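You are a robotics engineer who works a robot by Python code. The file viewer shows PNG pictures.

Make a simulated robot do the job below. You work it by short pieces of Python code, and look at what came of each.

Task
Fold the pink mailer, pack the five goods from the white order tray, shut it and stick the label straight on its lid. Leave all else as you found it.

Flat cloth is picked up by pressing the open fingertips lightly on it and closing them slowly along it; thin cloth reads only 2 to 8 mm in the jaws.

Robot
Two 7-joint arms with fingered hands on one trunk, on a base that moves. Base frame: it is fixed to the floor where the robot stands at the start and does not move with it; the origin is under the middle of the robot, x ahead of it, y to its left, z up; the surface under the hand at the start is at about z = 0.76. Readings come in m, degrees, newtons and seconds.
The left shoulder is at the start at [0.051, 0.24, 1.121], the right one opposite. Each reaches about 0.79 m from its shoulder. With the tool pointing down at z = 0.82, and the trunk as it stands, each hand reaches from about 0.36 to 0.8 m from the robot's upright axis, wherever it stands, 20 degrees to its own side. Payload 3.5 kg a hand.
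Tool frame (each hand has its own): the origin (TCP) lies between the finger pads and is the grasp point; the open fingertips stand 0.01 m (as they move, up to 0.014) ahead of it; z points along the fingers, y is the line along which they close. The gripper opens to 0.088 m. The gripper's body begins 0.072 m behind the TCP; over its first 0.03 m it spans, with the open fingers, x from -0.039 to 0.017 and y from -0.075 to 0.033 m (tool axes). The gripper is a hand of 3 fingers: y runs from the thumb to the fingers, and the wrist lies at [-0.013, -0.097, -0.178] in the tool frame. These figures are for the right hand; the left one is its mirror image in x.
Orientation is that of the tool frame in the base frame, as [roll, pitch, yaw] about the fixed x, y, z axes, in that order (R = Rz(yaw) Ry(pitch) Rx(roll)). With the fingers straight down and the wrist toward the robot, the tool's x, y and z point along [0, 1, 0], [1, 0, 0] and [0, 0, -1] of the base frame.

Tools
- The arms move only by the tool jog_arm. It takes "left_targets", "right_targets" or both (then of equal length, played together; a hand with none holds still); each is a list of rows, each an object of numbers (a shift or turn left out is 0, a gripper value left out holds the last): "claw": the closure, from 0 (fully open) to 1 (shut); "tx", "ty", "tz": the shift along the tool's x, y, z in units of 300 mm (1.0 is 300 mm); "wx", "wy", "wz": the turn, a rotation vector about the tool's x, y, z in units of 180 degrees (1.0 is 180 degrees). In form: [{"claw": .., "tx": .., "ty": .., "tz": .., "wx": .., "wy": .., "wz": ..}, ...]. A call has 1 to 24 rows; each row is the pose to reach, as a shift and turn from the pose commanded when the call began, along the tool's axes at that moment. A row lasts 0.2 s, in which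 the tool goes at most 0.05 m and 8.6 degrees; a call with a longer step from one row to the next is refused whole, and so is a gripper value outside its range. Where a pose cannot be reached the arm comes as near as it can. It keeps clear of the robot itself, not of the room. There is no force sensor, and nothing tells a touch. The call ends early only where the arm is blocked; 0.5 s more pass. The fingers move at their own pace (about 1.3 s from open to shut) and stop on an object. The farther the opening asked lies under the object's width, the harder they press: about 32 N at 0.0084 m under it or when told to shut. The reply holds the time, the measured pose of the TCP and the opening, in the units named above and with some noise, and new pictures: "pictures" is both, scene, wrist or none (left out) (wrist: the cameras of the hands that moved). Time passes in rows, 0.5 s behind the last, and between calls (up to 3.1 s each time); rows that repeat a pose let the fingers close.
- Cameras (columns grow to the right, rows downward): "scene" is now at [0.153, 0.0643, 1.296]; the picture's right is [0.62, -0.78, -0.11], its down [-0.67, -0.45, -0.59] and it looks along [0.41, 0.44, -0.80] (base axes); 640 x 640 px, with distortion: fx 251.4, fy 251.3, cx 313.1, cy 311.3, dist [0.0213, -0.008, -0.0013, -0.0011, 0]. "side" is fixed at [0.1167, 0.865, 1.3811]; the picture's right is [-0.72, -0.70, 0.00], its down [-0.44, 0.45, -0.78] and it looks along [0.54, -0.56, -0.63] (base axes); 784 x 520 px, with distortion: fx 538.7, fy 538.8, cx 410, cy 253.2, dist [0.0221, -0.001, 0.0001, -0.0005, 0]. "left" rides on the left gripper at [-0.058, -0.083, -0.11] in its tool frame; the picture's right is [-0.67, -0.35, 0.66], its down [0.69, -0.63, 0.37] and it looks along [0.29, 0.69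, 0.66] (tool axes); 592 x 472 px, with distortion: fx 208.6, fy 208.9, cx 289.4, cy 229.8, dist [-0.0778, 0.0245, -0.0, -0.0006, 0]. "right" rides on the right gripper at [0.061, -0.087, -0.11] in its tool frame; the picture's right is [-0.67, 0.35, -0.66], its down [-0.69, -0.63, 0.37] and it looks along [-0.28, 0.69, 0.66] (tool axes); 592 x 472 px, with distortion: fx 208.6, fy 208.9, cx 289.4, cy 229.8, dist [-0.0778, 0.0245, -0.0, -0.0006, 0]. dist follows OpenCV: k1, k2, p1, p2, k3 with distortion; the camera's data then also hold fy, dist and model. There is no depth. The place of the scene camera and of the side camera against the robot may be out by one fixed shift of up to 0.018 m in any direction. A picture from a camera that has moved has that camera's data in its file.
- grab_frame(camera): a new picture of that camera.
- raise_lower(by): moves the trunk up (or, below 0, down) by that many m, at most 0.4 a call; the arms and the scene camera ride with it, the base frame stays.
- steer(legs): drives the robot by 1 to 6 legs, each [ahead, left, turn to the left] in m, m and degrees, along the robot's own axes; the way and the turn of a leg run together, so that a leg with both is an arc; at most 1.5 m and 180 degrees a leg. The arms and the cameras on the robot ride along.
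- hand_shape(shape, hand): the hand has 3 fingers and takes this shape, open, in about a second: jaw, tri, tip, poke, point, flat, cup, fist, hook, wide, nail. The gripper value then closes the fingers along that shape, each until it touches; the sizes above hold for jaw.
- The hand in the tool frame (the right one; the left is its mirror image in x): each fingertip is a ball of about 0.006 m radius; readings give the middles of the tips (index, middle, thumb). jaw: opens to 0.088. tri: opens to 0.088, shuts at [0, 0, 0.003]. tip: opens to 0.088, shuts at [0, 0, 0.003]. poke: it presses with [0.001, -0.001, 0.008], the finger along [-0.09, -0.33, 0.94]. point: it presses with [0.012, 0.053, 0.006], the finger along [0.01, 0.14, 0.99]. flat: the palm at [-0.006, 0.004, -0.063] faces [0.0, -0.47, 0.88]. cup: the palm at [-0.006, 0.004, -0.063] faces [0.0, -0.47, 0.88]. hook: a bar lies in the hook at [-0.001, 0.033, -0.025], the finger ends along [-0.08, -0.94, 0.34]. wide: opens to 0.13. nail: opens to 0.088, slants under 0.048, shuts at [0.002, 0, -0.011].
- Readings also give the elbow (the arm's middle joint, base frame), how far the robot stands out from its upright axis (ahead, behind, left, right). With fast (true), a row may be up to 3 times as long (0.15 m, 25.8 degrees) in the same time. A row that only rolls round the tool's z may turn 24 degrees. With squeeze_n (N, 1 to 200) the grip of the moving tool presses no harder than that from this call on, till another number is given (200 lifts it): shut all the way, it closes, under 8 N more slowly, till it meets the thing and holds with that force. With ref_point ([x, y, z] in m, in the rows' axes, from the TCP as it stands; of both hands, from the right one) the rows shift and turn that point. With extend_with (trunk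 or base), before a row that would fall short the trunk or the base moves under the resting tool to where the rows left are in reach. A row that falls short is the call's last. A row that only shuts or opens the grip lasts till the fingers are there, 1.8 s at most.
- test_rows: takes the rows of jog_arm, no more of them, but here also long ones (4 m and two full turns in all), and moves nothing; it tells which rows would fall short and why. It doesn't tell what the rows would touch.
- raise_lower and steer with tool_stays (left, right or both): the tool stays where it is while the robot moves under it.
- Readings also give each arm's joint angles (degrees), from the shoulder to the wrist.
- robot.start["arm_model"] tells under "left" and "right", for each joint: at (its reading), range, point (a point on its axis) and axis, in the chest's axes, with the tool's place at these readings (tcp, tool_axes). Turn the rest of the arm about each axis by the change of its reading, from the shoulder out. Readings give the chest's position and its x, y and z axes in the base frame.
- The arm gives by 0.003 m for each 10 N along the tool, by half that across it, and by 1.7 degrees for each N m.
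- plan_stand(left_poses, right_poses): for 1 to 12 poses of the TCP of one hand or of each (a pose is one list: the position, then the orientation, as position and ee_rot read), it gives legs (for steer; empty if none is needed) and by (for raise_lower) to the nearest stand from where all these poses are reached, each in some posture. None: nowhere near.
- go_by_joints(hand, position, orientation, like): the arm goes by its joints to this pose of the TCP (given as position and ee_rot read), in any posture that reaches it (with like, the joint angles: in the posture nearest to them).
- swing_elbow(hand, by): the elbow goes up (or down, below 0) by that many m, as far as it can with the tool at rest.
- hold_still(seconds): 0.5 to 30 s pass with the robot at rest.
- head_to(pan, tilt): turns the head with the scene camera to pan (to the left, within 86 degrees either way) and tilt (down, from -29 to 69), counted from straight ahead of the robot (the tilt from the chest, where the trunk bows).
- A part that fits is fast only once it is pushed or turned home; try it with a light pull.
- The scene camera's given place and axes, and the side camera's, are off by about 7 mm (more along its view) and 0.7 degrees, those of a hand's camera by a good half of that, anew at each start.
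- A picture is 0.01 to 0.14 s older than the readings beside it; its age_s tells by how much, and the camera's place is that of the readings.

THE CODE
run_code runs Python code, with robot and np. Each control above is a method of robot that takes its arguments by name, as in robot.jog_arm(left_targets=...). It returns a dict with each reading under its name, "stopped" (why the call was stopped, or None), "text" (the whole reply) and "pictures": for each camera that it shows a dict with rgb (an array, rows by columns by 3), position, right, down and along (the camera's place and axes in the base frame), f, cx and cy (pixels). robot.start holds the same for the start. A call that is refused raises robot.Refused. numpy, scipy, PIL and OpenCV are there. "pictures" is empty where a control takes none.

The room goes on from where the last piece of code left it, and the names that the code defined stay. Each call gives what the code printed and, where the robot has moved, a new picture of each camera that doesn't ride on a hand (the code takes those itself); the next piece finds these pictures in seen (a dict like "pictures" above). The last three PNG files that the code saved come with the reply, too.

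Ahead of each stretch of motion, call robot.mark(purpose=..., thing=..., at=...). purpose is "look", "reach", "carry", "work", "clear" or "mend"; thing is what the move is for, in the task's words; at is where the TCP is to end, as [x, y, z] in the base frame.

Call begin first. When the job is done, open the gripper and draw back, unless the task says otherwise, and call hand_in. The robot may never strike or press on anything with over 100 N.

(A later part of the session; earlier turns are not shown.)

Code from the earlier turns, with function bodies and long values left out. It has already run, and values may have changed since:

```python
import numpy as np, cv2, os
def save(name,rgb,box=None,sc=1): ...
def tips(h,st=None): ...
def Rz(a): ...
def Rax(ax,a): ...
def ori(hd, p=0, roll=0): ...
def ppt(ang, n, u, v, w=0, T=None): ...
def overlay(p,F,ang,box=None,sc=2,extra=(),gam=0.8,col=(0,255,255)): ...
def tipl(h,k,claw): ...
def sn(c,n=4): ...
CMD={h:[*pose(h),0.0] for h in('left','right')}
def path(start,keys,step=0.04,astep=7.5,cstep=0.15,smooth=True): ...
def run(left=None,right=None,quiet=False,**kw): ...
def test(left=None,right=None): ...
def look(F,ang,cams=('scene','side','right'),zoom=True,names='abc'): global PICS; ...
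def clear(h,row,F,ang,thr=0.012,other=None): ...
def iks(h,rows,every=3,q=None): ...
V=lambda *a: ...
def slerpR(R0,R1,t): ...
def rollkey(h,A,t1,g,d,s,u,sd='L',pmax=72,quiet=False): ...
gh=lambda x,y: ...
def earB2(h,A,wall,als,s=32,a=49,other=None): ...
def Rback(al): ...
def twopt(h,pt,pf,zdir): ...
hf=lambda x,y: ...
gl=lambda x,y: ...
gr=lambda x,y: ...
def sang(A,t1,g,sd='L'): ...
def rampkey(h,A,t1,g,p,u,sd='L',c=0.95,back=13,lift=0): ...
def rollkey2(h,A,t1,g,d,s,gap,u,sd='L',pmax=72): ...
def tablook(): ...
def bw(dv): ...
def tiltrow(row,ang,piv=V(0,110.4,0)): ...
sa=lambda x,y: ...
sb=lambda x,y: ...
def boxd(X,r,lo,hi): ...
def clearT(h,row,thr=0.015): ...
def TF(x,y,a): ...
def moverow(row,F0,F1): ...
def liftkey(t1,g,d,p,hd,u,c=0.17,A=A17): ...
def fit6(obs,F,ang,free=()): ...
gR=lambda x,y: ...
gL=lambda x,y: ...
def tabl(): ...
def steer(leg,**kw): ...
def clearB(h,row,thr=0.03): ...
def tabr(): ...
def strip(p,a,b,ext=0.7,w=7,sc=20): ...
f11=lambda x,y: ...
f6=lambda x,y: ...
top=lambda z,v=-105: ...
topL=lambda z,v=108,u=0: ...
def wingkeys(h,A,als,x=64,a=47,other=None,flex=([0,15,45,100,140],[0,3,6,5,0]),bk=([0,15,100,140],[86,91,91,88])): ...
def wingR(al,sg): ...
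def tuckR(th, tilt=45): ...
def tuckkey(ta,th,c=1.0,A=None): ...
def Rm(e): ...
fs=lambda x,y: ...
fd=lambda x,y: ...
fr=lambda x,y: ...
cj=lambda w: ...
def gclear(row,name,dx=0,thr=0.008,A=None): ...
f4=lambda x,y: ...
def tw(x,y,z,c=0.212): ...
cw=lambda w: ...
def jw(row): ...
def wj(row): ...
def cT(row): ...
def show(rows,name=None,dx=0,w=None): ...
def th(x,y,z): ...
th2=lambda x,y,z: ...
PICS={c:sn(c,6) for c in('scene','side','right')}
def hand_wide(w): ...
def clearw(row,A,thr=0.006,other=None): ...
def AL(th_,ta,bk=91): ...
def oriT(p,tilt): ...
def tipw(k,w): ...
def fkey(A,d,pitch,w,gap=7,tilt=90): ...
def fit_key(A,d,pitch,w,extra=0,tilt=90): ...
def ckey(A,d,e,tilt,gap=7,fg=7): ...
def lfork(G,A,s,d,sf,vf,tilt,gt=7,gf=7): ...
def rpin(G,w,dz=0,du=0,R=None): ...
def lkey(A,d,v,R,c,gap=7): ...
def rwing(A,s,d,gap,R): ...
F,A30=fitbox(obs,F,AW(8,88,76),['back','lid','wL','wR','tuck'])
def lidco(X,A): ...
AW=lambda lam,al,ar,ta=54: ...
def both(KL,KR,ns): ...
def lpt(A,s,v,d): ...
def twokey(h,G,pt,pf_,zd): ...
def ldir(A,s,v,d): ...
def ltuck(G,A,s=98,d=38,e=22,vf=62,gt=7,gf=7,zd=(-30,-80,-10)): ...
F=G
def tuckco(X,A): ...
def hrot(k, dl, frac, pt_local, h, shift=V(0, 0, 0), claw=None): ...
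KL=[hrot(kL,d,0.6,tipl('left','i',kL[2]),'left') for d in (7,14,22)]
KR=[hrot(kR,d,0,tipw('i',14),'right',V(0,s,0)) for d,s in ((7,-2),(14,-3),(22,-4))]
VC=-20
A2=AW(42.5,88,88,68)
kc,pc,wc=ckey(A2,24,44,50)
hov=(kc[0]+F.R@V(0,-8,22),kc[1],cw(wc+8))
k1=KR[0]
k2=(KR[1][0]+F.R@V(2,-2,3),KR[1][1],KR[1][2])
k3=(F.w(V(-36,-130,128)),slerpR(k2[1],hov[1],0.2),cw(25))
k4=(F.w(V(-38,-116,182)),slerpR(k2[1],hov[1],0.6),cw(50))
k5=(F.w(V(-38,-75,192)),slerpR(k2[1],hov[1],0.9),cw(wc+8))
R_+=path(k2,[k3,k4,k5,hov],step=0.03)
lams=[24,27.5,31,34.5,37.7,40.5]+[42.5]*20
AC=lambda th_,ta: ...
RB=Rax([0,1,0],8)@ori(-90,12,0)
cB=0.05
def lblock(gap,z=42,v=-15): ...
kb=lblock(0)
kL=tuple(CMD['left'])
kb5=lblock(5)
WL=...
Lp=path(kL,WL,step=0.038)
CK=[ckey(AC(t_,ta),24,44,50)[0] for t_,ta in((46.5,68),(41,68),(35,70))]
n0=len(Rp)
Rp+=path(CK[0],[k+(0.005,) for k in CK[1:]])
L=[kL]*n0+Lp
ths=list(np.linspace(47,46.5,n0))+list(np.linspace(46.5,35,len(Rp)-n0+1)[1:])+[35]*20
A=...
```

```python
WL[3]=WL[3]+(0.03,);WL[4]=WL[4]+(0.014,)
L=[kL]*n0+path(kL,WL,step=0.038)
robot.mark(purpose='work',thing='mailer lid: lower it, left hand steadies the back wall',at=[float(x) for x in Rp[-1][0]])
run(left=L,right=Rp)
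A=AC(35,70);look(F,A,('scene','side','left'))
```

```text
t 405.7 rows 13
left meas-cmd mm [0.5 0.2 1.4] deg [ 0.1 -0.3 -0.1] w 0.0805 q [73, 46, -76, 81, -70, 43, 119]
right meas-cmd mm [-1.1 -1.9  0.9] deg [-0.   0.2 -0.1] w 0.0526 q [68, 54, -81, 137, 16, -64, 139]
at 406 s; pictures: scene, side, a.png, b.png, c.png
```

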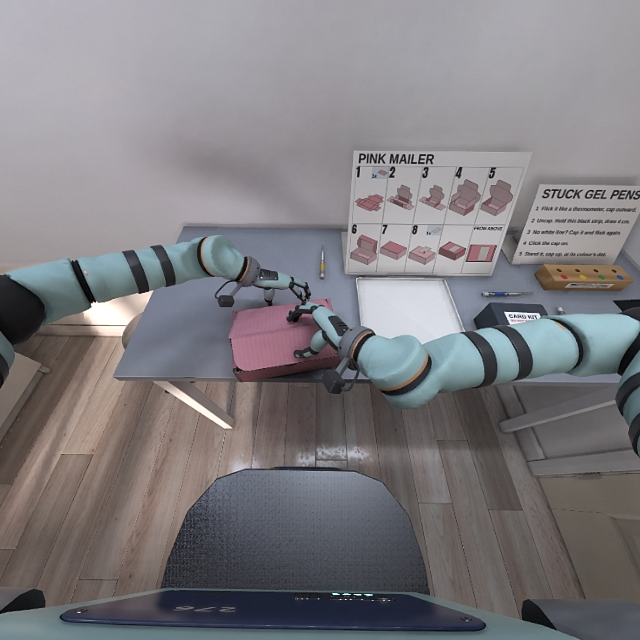

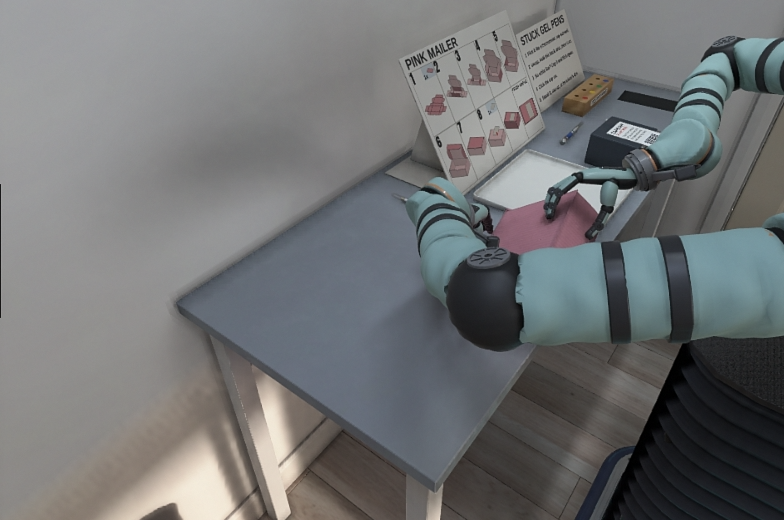

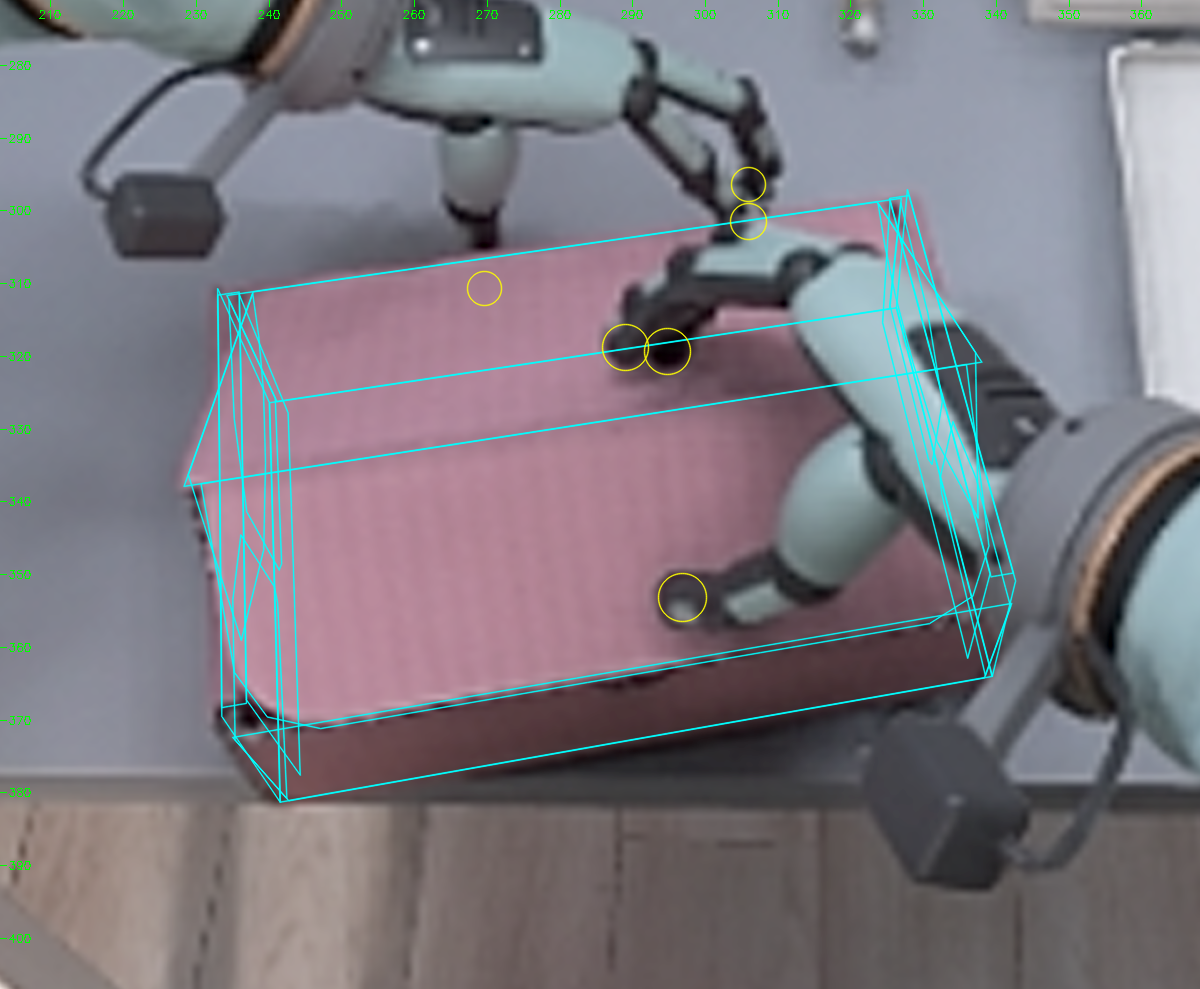

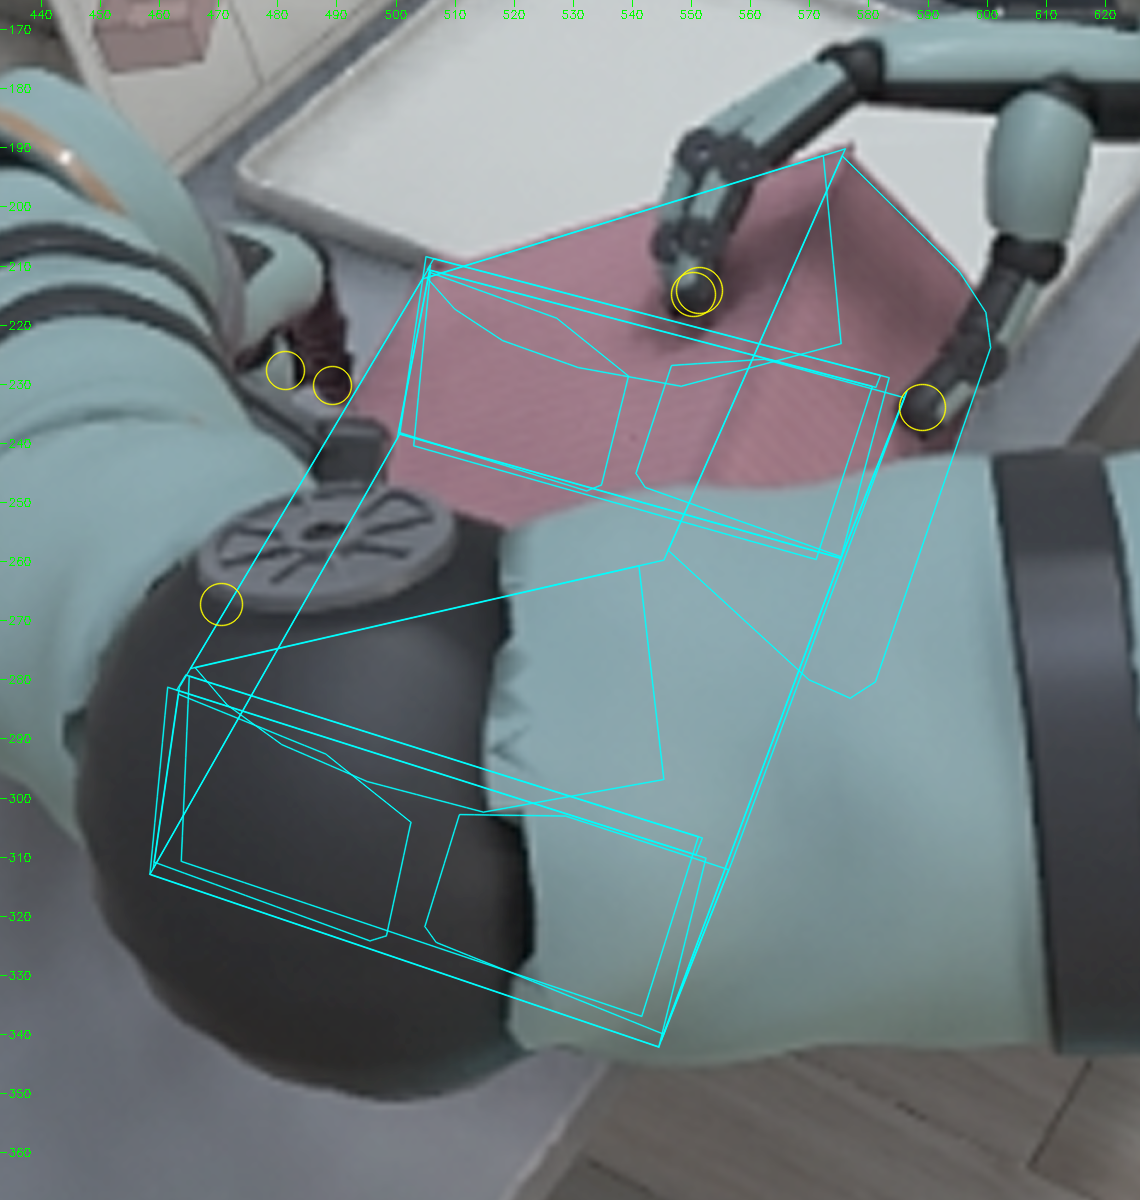

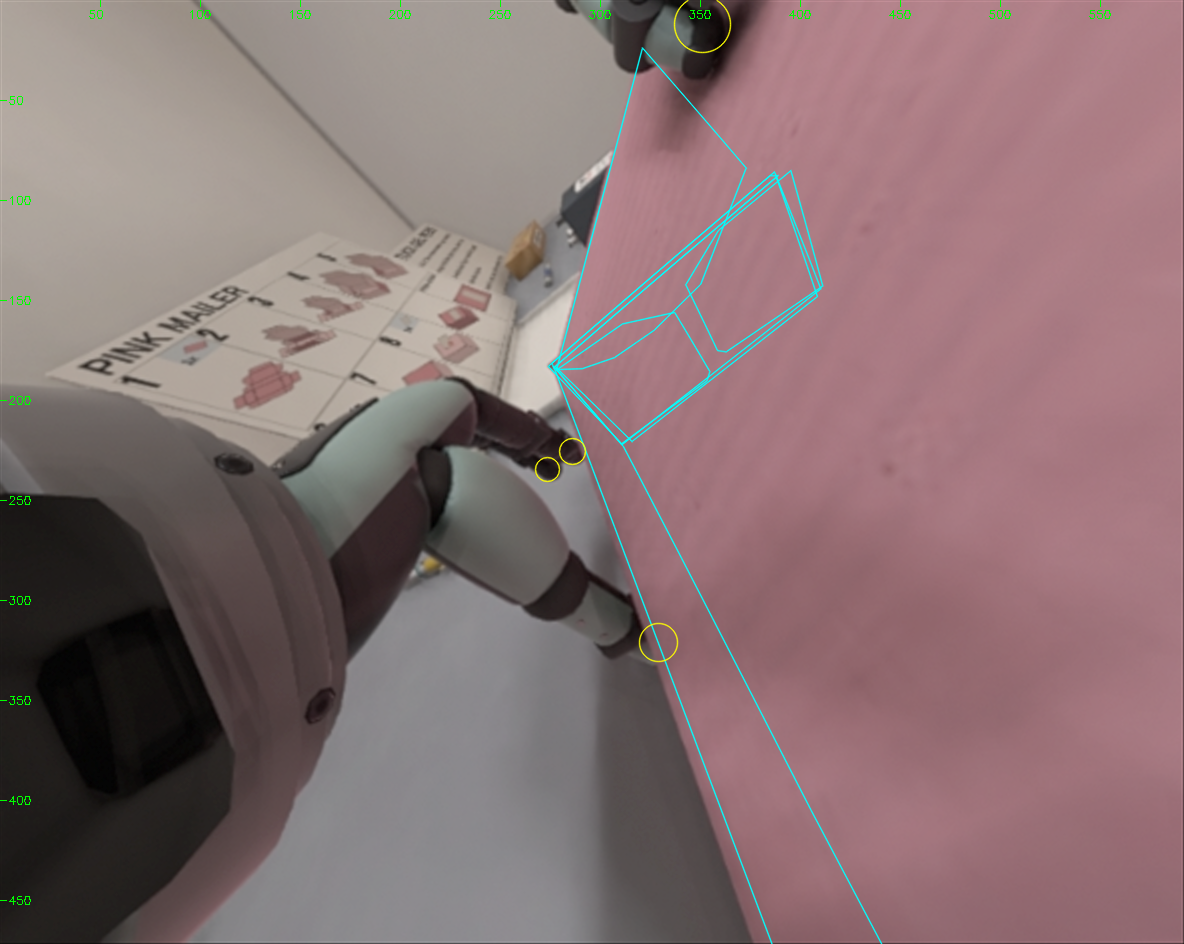

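```python
print('R',lidco(tips('right'),A),tuckco(tips('right'),A));print('L',np.round(F.l(tips('left'))*1000,1))
pr=sn('right');save('a.png',overlay(pr,F,A,None,2,[(t,0.006) for t in tips('right')]))
seq=[(34,80),(32.5,92),(31,103),(27,104),(23.5,103)]
CK=[]
for t_,ta in seq:
    Aq=dict(AC(t_,ta),back=91,lid=89-t_);k,pc,wc=ckey(Aq,24,42,50);CK.append(k)
    print(t_,ta,round(pc,1),round(wc,1),np.round(F.l(k[0])*1000),'edge',np.round(ppt(Aq,'tuck',339,0,-1)*1000,1),'wall',np.round(ppt(Aq,'front',-138.5,0,1)*1000,1),clearw(k,Aq,0.012,other=tuple(CMD['left'])),cT(wj(k)))
Rp=path(tuple(CMD['right']),[k+(0.006,) for k in CK],astep=5,cstep=0.03);print(len(Rp))
test(None,Rp);iks('right',Rp,3)
```

```text
R [[122.4 -10.8 -12.4]
 [115.2 -21.4  -6.7]
 [160.2 -15.2  39.7]] [[-16.6 -10.8   9.5]
 [-13.7 -21.4  18.2]
 [ 45.3 -15.2  -8.2]]
L [[ 81.  -58.9  50.7]
 [ 96.8 -61.4  49.8]
 [ 81.7  31.1  33.1]]
34 80 23.3 48.0 [-51. -15. 134.] edge [-89.1   0.  100.6] wall [-75.4   0.   68.8] idx/lid 5, mid/lid 0, thb/tuck -0 
32.5 92 33.1 44.8 [-50. -15. 127.] edge [-79.3   0.   88.4] wall [-75.4   0.   68.8] idx/lid 3, mid/lid -0, idx/tuck 10, thb/tuck 0 
31 103 42.6 41.3 [-49. -15. 121.] edge [-68.7   0.   79.5] wall [-75.4   0.   68.8] idx/lid 2, mid/lid -0, idx/tuck 8, thb/tuck 0 
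27 104 47.3 41.0 [-52. -15. 113.] edge [-68.    0.   69.5] wall [-75.4   0.   68.8] idx/lid 2, mid/lid 0, idx/tuck 8, thb/tuck -0 
23.5 103 50.1 41.3 [-55. -15. 105.] edge [-68.9   0.   61.4] wall [-75.4   0.   68.8] thb/front 9, idx/lid 2, mid/lid -0, idx/tuck 8, thb/tuck -0 
9
every row is in reach
right fingertips at the last pose, as now bent (base frame): [[0.421, 0.212, 0.891], [0.431, 0.204, 0.885], [0.384, 0.195, 0.84]]
  ik 0 0.0 [65, 52, -82, 136, 8, -64, 139]
  ik 3 0.0 [57, 50, -83, 133, -15, -63, 140]
  ik 6 0.0 [51, 48, -84, 127, -37, -61, 144]
  ik 8 0.0 [49, 47, -86, 124, -46, -62, 148]
at 406 s; pictures: scene, side, a.png
```

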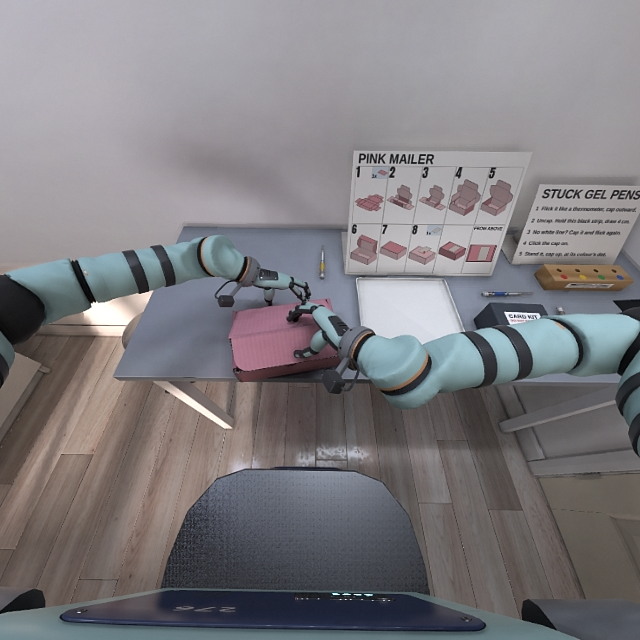

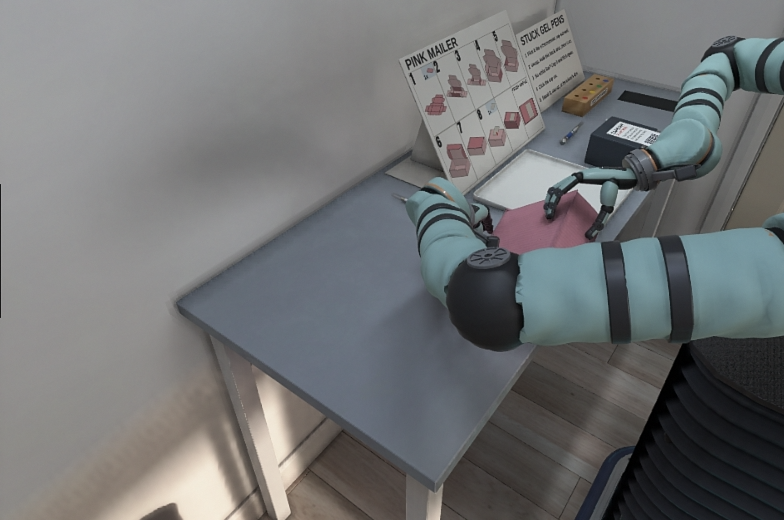

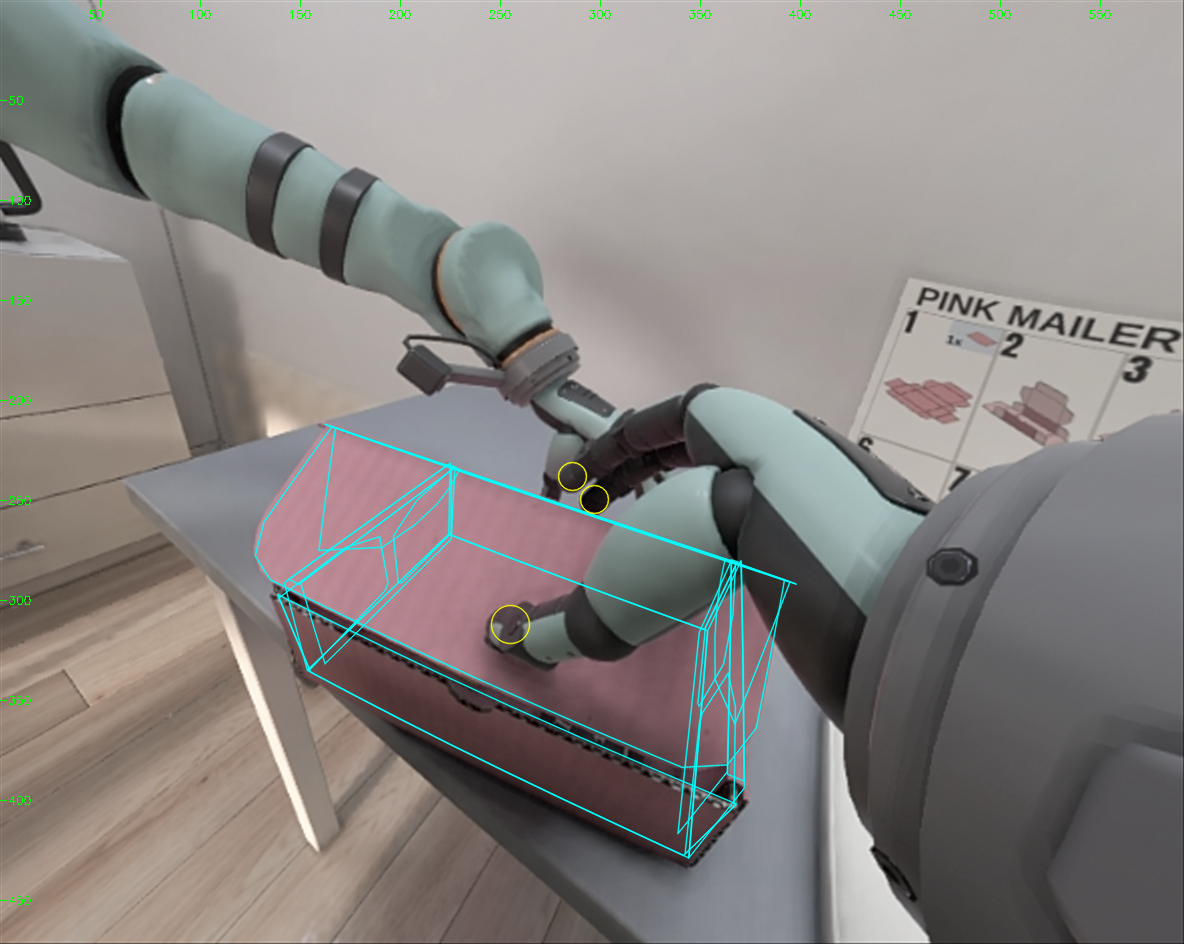

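```python
def AQ(t_,ta): return dict(AC(t_,ta),back=91,lid=89-t_)
CK=[ckey(AQ(t_,ta),24,42,50)[0] for t_,ta in [(34,80),(32.5,92),(31,103),(28.5,104)]]
Rp=path(tuple(CMD['right']),[k+(0.006,) for k in CK],astep=5,cstep=0.03)
robot.mark(purpose='work',thing='mailer tuck flap: fold it inside the front wall',at=[float(x) for x in Rp[-1][0]])
run(left=[lblock(2.5)],right=Rp)
A=AQ(28.5,104);look(F,A,('scene','side','right'))
print('R',lidco(tips('right'),A),tuckco(tips('right'),A))
```

```text
t 407.6 rows 7
left meas-cmd mm [1.2 0.5 0.4] deg [ 0.1 -0.3 -0.2] w 0.0804 q [73, 47, -76, 82, -70, 43, 120]
right meas-cmd mm [ 1.1 -2.7  1. ] deg [0.2 0.3 0.1] w 0.0417 q [51, 49, -84, 129, -37, -61, 144]
R [[122.3 -12.5  -9.7]
 [113.6 -22.8  -7.6]
 [135.5 -15.2  42.1]] [[ -5.8 -12.5  16.6]
 [ -1.7 -22.8  24.5]
 [ 41.2 -15.2  -8.7]]
at 408 s; pictures: scene, side, a.png, b.png, c.png
```

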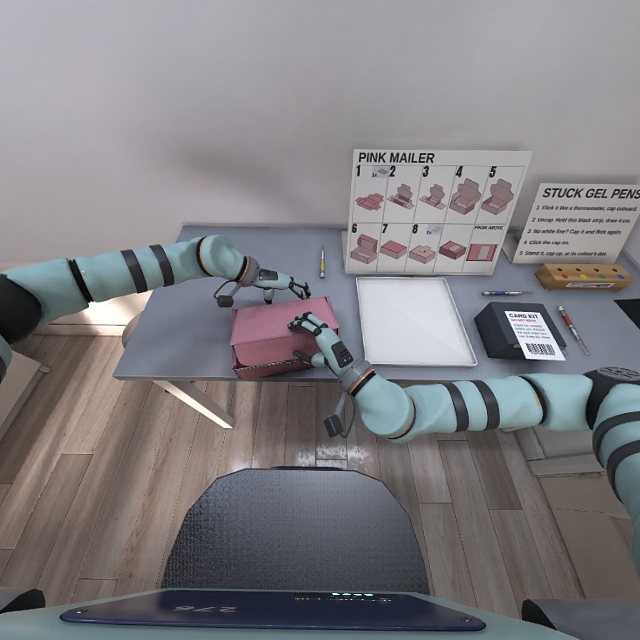

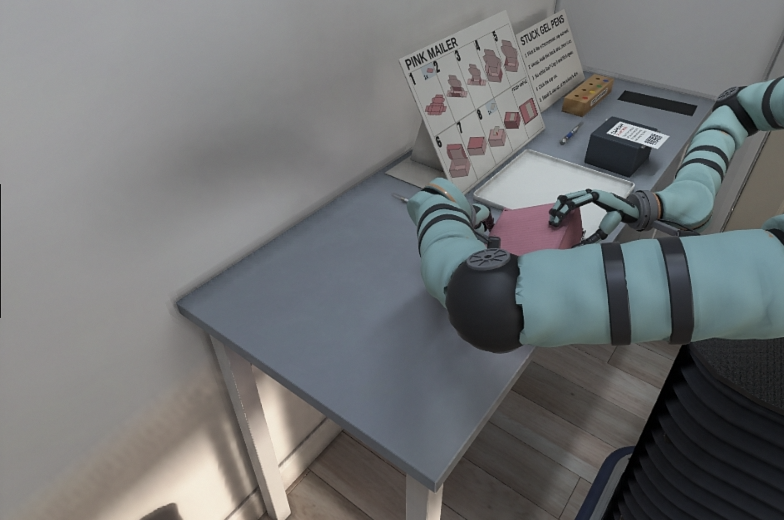

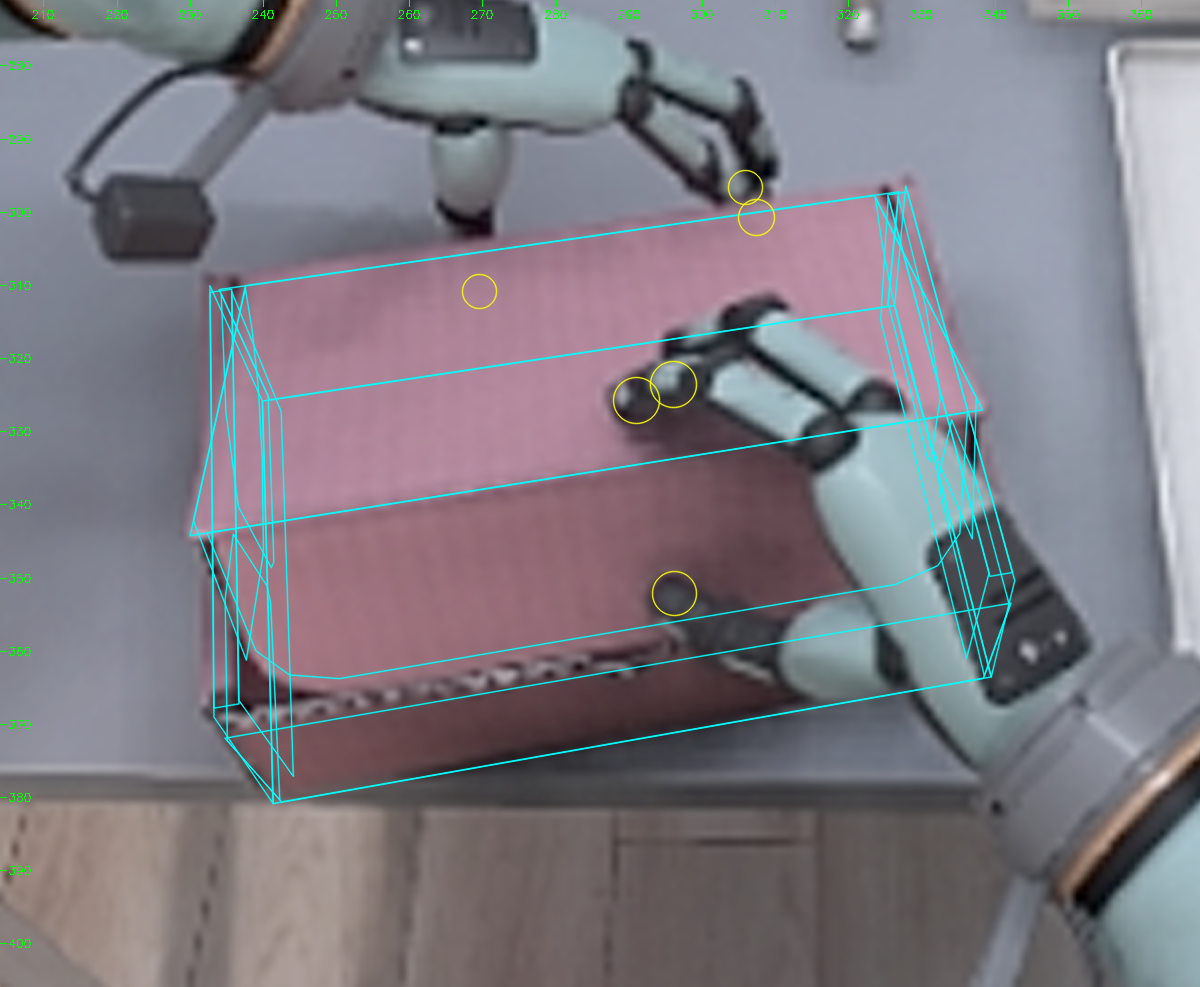

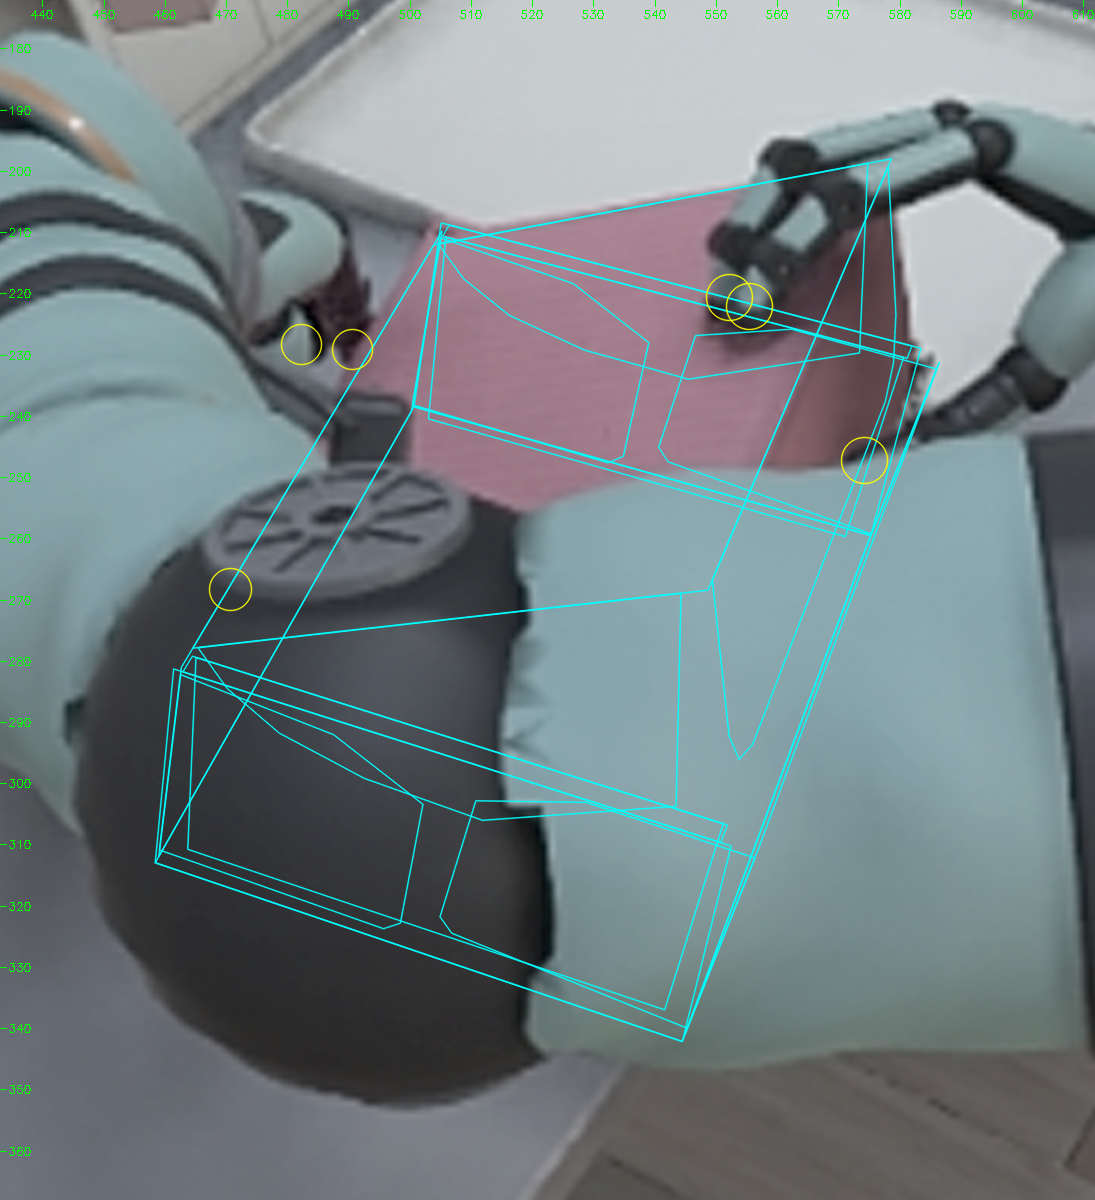

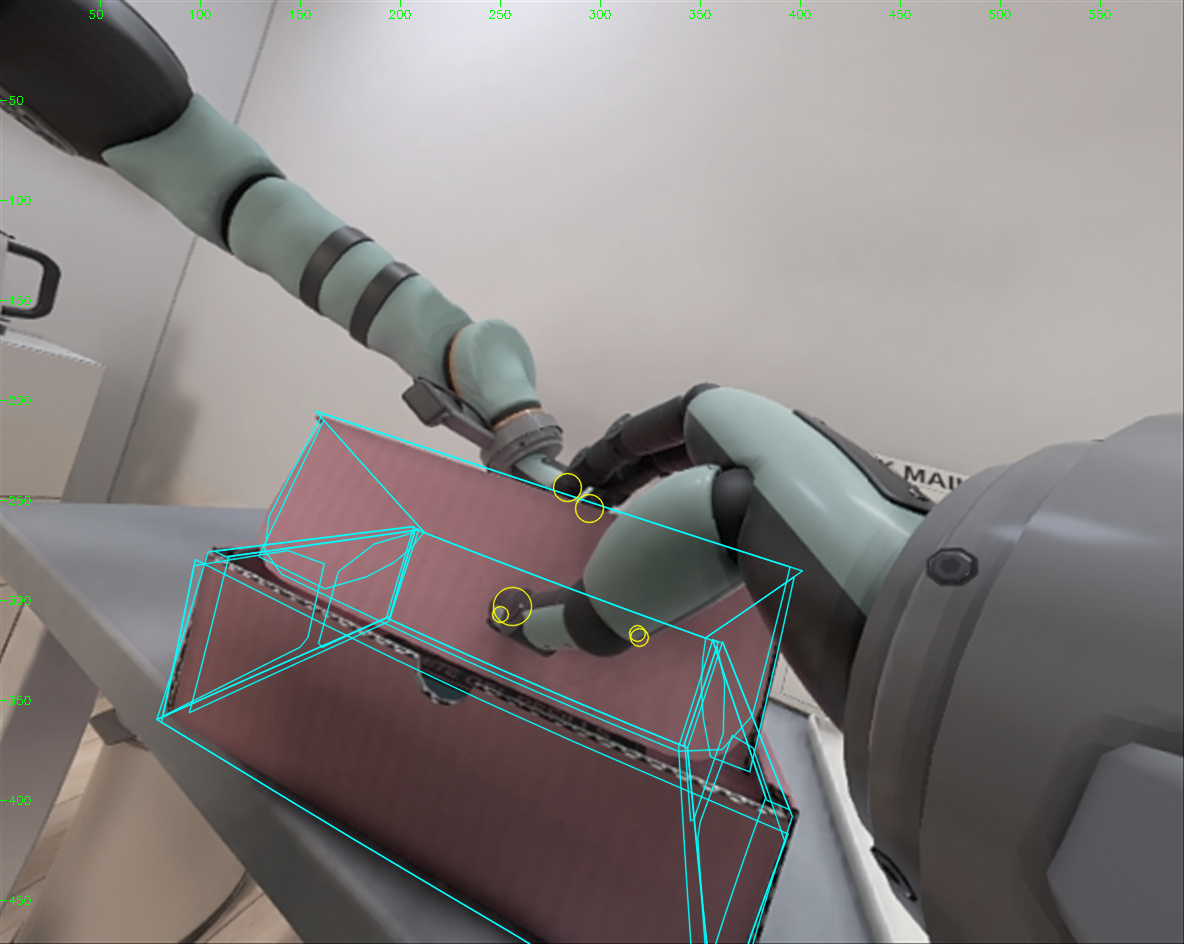

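```python
ps,pr=PICS['scene'],PICS['right']
save('a.png',overlay(ps,F,None,(228,345,308,385),14,gam=0.6))
save('b.png',overlay(pr,F,None,(90,255,250,375),7,gam=0.6))
save('c.png',overlay(pr,F,None,(270,325,410,430),8,gam=0.6))
```

```text
at 408 s; pictures: a.png, b.png, c.png
```

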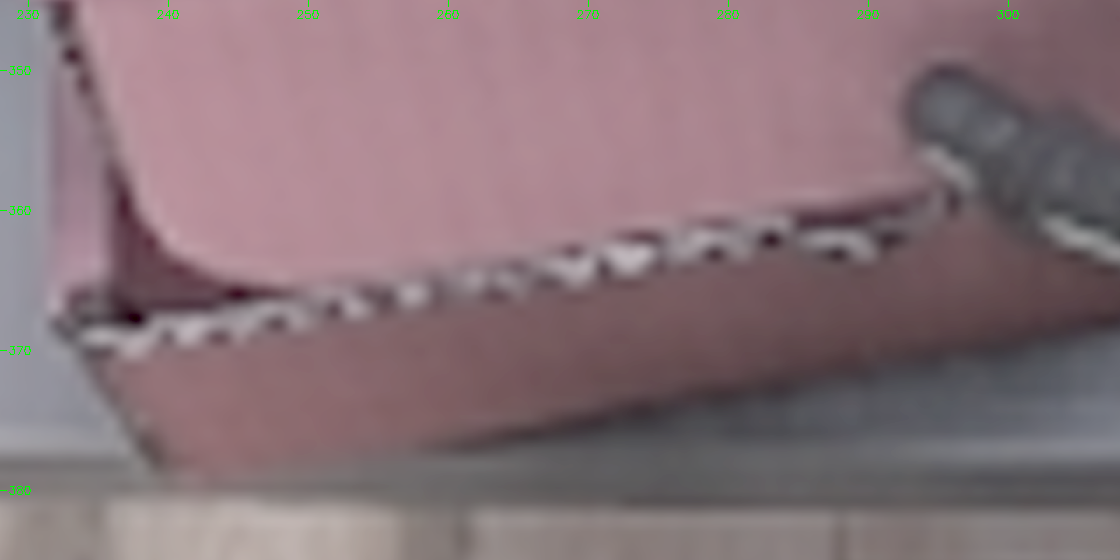

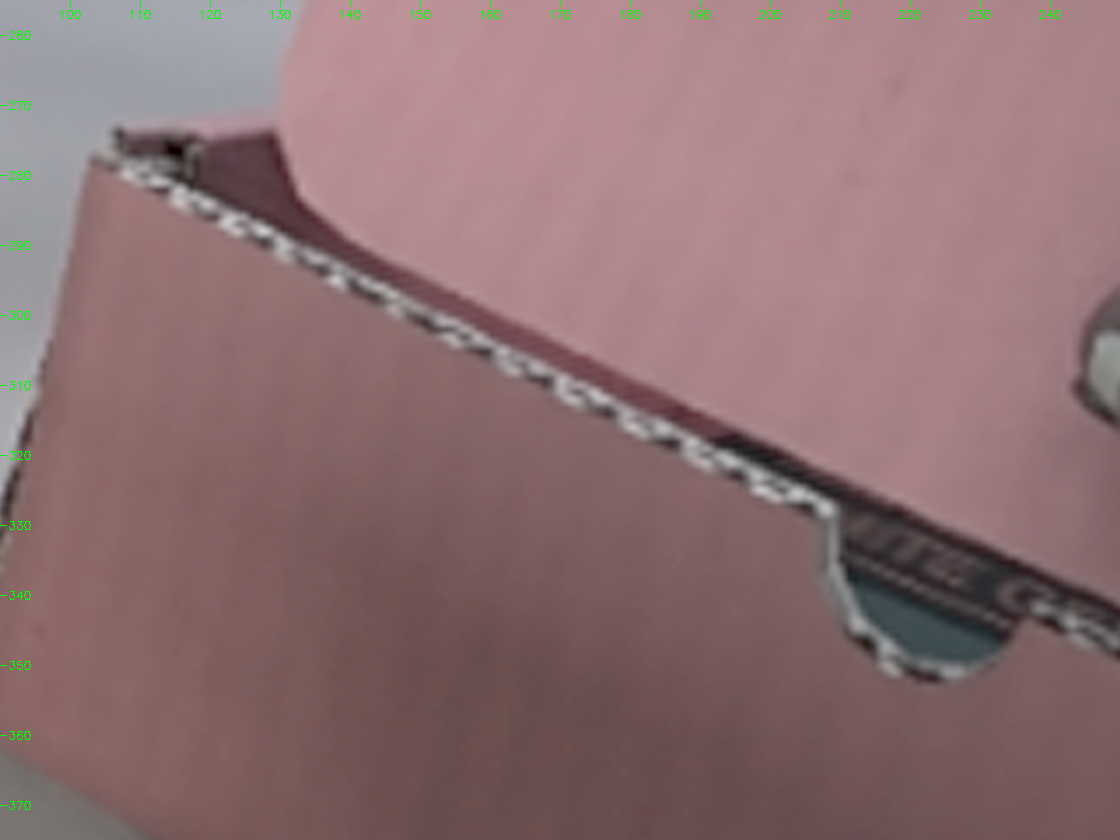

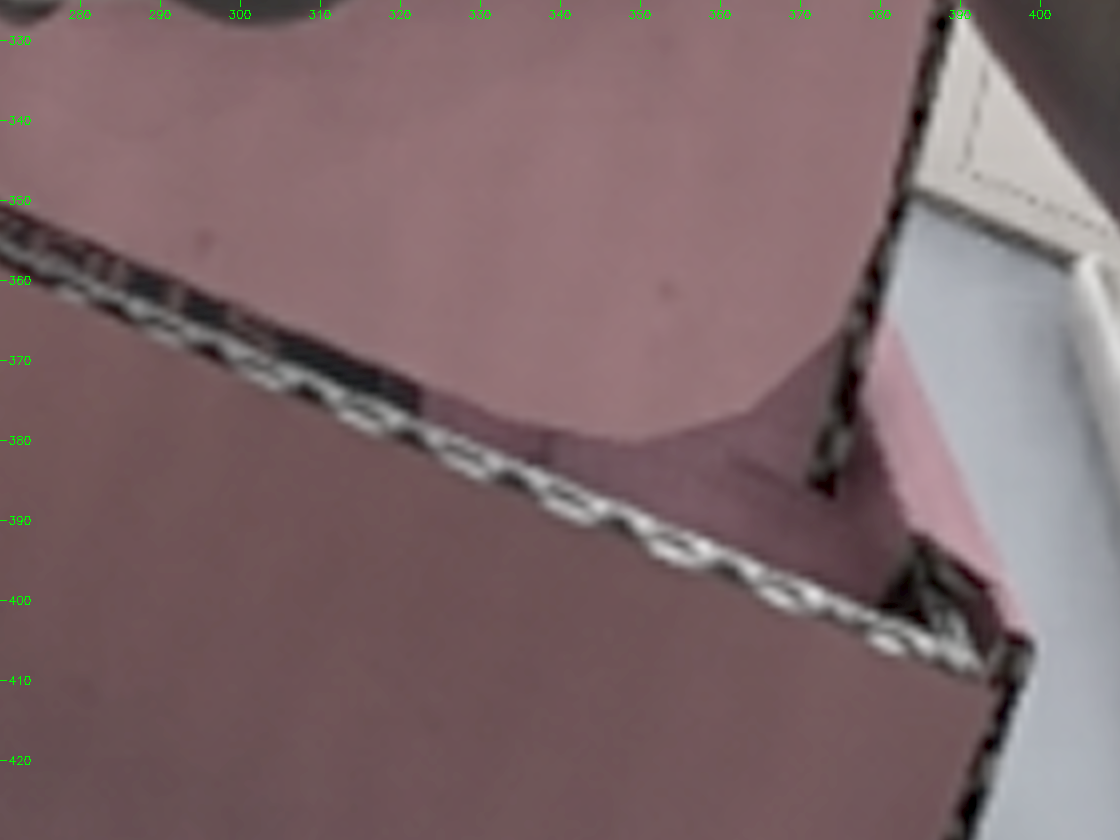

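```python
CK=[ckey(AQ(t_,ta),24,42,50)[0] for t_,ta in [(29.3,111),(26.5,111),(23,109)]]
for k,(t_,ta) in zip(CK,[(29.3,111),(26.5,111),(23,109)]): print(round(130*(1-k[2]),1),np.round(F.l(k[0])*1000),clearw(k,dict(AQ(t_,ta),front=89),0.012))
Rp=path(tuple(CMD['right']),[k+(0.004,) for k in CK],astep=3.5,cstep=0.02);print(len(Rp))
robot.mark(purpose='work',thing='mailer tuck flap: into the box',at=[float(x) for x in Rp[-1][0]])
run(right=Rp)
A=AQ(23,106);look(F,None,('scene','side','right'))
print('R',lidco(tips('right'),A),tuckco(tips('right'),A))
save('a.png',overlay(PICS['scene'],F,None,(215,285,355,395),8,gam=0.6))
```

```text
38.5 [-48. -15. 116.] idx/lid 1, mid/lid -0, idx/tuck 7, thb/tuck -0
38.5 [-50. -15. 110.] idx/lid 1, mid/lid -0, idx/tuck 7, thb/tuck -0
39.2 [-53. -15. 103.] thb/front 6, idx/lid 1, mid/lid 0, idx/tuck 7, thb/tuck -0
5
t 409.1 rows 5
left meas-cmd mm [1.5 0.9 0.5] deg [ 0.1 -0.3 -0.2] w 0.0758 q [73, 46, -76, 82, -70, 43, 119]
right meas-cmd mm [-0.3 -2.5  0.8] deg [0.4 0.1 0.3] w 0.0412 q [47, 47, -86, 122, -55, -62, 152]
R [[123.3 -11.8  -9.3]
 [114.5 -22.1  -7.9]
 [131.1 -15.   43.9]] [[ -5.2 -11.8  15.7]
 [ -1.4 -22.1  23.8]
 [ 43.9 -15.   -6.4]]
at 411 s; pictures: scene, side, b.png, c.png, a.png
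```

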